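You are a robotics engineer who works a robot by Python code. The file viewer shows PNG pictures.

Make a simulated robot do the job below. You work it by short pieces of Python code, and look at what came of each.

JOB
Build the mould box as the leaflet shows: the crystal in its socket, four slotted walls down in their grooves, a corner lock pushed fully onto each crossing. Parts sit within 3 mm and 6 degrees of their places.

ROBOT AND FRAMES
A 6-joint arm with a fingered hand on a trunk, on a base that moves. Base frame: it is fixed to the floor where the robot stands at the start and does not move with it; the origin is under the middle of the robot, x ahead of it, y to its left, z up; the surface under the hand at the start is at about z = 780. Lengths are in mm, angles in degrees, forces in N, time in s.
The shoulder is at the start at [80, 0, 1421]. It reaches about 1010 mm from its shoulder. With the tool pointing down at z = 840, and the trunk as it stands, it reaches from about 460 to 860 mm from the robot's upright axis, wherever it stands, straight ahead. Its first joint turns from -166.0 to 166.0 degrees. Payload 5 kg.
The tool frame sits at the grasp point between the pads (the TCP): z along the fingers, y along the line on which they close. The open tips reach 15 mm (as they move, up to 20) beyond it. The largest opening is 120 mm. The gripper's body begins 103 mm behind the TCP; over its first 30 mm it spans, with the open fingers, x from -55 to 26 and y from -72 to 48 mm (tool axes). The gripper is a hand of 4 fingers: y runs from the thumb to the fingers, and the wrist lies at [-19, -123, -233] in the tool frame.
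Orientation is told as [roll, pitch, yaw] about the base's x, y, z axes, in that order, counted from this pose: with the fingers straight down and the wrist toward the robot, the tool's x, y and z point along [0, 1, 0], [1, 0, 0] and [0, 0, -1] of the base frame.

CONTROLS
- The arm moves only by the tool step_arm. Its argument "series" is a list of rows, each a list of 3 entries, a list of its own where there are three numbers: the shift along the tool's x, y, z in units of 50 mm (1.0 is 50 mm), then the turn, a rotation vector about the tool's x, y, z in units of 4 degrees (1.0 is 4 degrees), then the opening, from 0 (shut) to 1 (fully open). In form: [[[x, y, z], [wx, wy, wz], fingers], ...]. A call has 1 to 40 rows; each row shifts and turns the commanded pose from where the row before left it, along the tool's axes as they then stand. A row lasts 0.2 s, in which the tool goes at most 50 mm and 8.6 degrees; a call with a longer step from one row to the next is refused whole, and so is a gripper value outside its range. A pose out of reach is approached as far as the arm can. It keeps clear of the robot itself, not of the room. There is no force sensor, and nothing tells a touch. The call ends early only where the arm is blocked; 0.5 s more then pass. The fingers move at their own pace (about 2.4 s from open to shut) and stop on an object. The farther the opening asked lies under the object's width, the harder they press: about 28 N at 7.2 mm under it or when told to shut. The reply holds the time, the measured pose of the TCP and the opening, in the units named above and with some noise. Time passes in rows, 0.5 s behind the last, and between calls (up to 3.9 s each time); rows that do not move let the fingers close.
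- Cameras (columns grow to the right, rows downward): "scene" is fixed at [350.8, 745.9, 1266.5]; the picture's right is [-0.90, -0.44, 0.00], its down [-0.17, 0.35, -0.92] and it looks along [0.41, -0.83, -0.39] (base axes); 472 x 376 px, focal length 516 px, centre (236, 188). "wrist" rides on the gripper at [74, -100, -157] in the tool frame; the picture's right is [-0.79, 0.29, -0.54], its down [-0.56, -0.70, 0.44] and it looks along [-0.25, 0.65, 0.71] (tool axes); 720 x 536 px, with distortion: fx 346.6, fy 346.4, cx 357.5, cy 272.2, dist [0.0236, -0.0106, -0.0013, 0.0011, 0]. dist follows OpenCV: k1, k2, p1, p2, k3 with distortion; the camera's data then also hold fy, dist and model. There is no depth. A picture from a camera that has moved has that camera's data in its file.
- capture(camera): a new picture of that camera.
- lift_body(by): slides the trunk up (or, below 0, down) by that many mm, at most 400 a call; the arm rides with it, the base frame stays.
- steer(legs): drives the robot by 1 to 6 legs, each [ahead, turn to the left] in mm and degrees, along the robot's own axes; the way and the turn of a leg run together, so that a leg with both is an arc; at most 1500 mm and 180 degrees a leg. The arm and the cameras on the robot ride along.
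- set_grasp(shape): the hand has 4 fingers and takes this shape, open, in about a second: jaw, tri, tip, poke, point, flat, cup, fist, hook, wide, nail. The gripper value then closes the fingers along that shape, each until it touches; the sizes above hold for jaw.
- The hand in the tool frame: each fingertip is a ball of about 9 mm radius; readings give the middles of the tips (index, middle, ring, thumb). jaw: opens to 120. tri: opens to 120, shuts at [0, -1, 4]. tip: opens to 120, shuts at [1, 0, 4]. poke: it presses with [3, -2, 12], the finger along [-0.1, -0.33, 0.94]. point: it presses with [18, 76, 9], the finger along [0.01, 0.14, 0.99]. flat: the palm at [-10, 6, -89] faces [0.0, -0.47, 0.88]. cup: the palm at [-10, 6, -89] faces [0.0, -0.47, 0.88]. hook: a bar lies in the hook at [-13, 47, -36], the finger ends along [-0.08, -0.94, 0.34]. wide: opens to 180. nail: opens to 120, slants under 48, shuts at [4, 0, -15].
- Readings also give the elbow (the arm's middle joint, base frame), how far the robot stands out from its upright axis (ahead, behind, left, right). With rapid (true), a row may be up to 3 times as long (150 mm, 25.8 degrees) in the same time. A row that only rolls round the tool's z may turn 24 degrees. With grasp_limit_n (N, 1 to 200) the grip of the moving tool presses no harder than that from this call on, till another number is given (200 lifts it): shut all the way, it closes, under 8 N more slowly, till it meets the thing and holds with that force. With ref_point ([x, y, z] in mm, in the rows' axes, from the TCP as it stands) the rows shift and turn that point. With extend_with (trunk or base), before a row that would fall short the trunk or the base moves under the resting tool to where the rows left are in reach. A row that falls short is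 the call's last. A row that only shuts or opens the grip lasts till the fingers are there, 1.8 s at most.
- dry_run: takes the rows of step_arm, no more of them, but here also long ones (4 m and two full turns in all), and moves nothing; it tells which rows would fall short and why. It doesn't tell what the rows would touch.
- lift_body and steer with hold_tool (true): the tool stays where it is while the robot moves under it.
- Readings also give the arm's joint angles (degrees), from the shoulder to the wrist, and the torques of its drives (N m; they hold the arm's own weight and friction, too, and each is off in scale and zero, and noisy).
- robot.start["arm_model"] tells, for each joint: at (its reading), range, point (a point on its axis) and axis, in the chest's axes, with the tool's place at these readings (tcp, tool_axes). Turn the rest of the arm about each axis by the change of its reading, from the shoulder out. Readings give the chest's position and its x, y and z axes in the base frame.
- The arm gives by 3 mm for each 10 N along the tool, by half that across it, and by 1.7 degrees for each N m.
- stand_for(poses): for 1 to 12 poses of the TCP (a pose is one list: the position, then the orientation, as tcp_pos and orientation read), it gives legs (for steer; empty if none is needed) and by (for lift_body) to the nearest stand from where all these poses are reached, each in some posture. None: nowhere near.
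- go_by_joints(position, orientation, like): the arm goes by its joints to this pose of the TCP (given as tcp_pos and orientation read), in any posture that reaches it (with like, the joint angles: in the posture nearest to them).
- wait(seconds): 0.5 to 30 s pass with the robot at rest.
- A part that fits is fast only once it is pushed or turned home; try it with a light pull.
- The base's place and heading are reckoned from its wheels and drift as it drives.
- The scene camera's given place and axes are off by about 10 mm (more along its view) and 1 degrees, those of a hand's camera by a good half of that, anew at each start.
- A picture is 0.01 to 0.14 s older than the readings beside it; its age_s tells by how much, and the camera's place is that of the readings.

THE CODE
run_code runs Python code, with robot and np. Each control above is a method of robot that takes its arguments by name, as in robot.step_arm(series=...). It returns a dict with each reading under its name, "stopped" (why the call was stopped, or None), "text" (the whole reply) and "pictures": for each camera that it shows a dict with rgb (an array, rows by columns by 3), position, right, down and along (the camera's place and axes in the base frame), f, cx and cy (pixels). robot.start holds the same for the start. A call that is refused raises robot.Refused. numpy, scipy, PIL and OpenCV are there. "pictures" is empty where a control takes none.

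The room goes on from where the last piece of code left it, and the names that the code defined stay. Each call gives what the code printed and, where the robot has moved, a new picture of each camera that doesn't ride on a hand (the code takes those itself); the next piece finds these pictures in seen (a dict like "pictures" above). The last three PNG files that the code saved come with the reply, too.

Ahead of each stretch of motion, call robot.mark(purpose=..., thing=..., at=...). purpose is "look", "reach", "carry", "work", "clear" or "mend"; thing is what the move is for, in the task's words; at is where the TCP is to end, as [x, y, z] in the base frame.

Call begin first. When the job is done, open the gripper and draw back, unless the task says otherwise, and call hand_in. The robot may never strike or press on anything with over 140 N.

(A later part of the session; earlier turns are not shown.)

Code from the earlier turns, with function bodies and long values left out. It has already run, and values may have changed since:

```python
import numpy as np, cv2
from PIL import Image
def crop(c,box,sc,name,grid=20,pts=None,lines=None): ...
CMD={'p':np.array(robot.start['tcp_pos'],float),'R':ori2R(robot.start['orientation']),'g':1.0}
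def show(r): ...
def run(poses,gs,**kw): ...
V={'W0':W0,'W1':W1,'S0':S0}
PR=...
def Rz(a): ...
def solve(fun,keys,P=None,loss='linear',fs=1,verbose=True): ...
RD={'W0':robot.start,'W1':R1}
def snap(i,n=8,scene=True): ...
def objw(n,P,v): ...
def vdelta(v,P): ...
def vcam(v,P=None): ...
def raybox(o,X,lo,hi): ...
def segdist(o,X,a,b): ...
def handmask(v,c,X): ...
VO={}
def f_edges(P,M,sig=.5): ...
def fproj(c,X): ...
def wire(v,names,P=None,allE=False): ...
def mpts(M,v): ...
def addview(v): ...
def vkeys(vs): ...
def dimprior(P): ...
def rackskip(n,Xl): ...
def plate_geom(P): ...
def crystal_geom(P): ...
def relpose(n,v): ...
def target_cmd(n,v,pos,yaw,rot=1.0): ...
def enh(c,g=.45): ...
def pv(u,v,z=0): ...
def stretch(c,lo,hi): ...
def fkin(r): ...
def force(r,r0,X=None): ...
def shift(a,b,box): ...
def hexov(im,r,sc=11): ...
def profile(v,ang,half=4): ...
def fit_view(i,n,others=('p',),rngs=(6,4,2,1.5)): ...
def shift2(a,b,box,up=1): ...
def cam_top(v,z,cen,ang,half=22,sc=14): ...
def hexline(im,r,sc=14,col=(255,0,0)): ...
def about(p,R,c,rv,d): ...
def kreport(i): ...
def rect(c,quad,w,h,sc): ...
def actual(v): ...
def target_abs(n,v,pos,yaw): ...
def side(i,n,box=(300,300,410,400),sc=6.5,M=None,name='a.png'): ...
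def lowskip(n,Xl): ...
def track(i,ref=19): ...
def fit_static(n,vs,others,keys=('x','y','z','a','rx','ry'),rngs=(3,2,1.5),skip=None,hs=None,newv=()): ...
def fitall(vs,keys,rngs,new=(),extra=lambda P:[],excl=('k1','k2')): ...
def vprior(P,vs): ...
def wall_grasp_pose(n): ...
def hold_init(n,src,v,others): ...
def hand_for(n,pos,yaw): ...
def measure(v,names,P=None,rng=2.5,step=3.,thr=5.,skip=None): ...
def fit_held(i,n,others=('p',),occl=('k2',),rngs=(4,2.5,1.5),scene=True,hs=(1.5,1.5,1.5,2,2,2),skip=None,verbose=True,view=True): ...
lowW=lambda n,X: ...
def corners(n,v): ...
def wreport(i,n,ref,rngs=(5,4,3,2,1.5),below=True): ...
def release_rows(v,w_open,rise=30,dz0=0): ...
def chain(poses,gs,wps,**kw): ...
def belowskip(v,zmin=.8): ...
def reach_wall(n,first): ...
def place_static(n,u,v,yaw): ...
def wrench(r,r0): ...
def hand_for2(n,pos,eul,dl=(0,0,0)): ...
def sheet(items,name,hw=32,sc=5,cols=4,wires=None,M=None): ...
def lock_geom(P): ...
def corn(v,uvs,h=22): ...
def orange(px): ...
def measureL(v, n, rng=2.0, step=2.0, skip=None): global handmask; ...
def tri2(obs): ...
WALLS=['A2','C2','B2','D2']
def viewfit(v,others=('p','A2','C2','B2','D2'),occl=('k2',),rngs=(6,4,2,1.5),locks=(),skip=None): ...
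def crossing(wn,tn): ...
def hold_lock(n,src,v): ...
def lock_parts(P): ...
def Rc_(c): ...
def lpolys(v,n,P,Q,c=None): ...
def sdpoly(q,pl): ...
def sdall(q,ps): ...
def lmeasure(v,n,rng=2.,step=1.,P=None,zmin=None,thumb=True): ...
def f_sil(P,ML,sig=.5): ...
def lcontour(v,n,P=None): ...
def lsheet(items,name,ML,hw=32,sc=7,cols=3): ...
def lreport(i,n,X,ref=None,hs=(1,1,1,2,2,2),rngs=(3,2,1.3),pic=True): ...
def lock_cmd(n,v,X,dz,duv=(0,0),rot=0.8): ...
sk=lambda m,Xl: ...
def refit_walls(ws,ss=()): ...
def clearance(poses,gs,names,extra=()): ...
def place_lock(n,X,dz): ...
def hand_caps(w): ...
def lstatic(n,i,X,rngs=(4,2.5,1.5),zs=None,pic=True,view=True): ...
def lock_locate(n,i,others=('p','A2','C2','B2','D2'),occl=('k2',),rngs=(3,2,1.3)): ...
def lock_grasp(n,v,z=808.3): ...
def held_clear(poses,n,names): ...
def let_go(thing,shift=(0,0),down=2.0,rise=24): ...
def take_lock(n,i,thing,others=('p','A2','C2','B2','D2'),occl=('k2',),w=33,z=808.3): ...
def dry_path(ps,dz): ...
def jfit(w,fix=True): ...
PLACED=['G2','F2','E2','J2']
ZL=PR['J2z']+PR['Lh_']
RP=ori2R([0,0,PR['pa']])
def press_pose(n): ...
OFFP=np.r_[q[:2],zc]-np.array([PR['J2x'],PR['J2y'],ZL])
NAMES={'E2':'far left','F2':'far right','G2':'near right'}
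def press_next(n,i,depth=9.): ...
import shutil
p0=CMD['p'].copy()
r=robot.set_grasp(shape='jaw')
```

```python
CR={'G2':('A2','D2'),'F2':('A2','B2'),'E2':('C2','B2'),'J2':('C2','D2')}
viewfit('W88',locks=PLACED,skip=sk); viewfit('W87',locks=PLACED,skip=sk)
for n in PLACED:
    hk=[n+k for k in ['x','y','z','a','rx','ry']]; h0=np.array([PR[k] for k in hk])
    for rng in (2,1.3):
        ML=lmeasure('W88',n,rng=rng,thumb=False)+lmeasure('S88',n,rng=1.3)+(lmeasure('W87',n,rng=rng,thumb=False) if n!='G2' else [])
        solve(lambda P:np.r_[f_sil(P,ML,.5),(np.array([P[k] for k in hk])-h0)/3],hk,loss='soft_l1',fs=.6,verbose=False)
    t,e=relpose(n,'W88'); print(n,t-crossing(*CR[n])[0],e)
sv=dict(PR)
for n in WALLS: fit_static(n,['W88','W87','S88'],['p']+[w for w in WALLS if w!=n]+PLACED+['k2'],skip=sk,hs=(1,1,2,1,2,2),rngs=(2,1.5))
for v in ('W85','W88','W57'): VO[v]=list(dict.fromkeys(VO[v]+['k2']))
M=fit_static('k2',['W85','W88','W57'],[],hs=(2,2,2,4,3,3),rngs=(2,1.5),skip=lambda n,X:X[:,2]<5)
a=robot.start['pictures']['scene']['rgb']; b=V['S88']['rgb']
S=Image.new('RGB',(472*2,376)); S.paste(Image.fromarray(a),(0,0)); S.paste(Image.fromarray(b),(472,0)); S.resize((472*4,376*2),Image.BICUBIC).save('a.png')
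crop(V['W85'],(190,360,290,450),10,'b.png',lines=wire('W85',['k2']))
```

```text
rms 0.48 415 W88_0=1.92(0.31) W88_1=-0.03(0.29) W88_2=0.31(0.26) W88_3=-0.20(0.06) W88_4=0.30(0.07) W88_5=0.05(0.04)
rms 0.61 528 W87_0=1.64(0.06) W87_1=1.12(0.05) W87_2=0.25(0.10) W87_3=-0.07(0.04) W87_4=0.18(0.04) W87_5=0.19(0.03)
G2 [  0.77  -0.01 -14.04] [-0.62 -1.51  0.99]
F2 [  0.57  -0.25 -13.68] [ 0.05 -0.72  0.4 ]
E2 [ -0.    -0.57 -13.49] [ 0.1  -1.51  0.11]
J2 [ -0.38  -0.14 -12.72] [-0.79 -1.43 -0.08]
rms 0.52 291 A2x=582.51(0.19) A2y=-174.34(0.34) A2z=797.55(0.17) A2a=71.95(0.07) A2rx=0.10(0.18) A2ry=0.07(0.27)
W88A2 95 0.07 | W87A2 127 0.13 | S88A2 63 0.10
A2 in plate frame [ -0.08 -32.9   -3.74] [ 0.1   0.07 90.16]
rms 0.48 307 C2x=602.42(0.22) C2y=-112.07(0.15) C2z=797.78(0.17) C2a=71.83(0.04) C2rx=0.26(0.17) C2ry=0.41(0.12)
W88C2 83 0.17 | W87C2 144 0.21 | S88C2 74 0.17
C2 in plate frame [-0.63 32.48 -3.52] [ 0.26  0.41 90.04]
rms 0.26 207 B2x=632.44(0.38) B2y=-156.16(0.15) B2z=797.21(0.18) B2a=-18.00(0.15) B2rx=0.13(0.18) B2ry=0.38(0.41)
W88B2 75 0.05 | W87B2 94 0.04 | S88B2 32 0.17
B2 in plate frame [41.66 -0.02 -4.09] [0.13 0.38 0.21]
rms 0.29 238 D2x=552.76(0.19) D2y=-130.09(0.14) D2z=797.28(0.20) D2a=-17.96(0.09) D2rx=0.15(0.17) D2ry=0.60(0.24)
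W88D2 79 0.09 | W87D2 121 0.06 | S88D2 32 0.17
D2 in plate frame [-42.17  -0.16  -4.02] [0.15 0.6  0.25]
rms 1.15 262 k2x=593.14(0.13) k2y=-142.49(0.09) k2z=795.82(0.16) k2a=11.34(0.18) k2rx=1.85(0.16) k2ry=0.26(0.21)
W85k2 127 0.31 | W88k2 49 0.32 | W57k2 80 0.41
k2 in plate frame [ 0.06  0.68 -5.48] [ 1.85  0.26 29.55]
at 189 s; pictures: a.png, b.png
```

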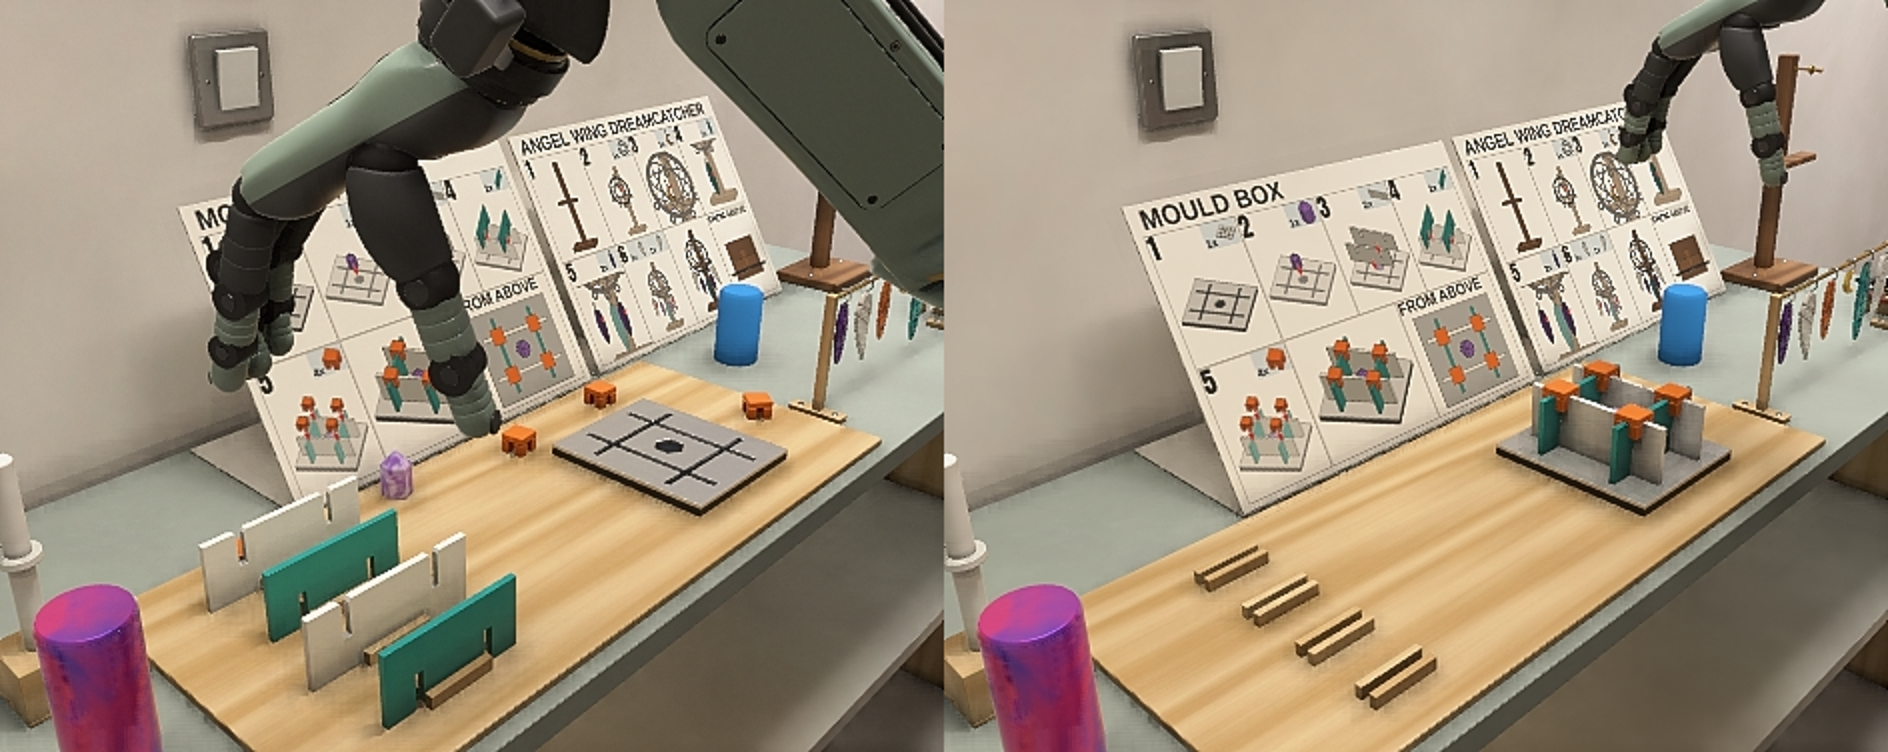

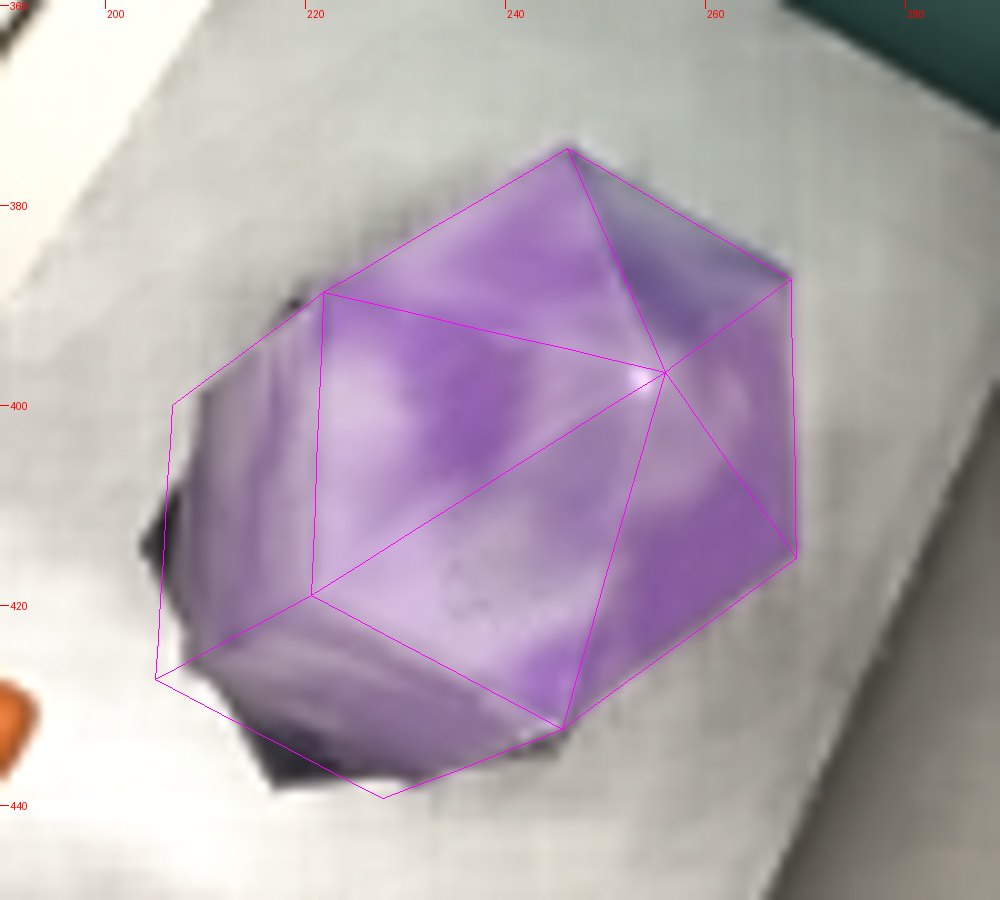

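```python
PR.update(sv)
for vs in (['W83','S83'],['W86','S86'],['W87','S87'],['S88']):
    place_lock('J2',crossing('C2','D2')[0],-14); n='J2'; hk=[n+k for k in 'xyza']; h0=np.array([PR[k] for k in hk])
    for rng in (2,1.3):
        ML=[m for v in vs for m in lmeasure(v,n,rng=min(rng,1.3) if v[0]=='S' else rng,thumb=False)]
        solve(lambda P:np.r_[f_sil(P,ML,.5),(np.array([P[k] for k in hk])-h0)/np.array([.3,.3,3,2])],hk,loss='soft_l1',fs=.6,verbose=False)
    print(vs,relpose(n,'W88')[0]-crossing('C2','D2')[0])
S=Image.new('RGB',(1600,800))
S.paste(crop(V['W87'],(200,255,290,345),8.8,None,grid=10),(0,0)); S.paste(crop(V['W85'],(200,250,290,340),8.8,None,grid=10),(800,0)); S.save('a.png')
```

```text
['W83', 'S83'] [ -0.09  -0.45 -14.03]
['W86', 'S86'] [ -0.58   0.11 -12.44]
['W87', 'S87'] [ -0.71   0.1  -12.64]
['S88'] [ -0.28  -0.13 -13.45]
at 189 s; pictures: a.png
```

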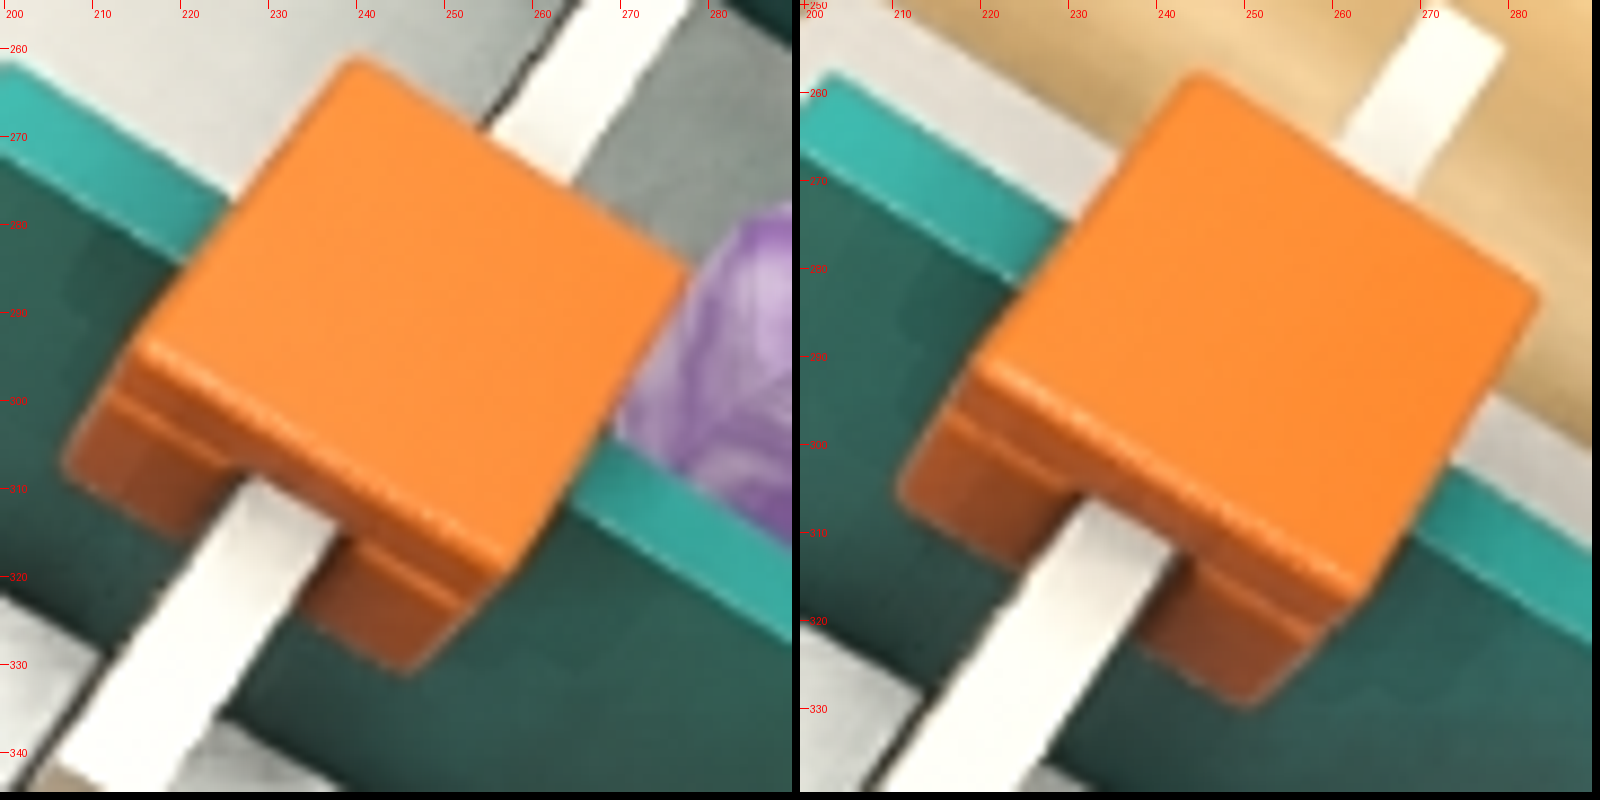

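```python
for n,vs in (('E2',['W85','S85']),('E2',['W84','S84']),('E2',['W87','S87']),('E2',['S88']),('F2',['S88']),('G2',['S88']),('J2',['S88'])):
    Xc=crossing(*CR[n])[0]; place_lock(n,Xc,-14); hk=[n+k for k in 'xyza']; h0=np.array([PR[k] for k in hk])
    for rng in (2,1.3):
        ML=[m for v in vs for m in lmeasure(v,n,rng=min(rng,1.3) if v[0]=='S' else rng,thumb=False)]
        solve(lambda P:np.r_[f_sil(P,ML,.5),(np.array([P[k] for k in hk])-h0)/np.array([.3,.3,3,2])],hk,loss='soft_l1',fs=.6,verbose=False)
    print(n,vs,relpose(n,'W88')[0]-Xc)
```

```text
E2 ['W85', 'S85'] [ -0.35  -0.62 -12.65]
E2 ['W84', 'S84'] [ -0.2    0.   -14.07]
E2 ['W87', 'S87'] [ -1.09  -0.58 -12.77]
E2 ['S88'] [ -0.52  -0.24 -13.26]
F2 ['S88'] [ -0.53  -0.23 -13.57]
G2 ['S88'] [ -0.12  -0.06 -13.92]
J2 ['S88'] [ -0.28  -0.13 -13.45]
at 189 s; pictures: none, as the robot has not moved
```

Request:
hand_in()

```text
Handed in.
```

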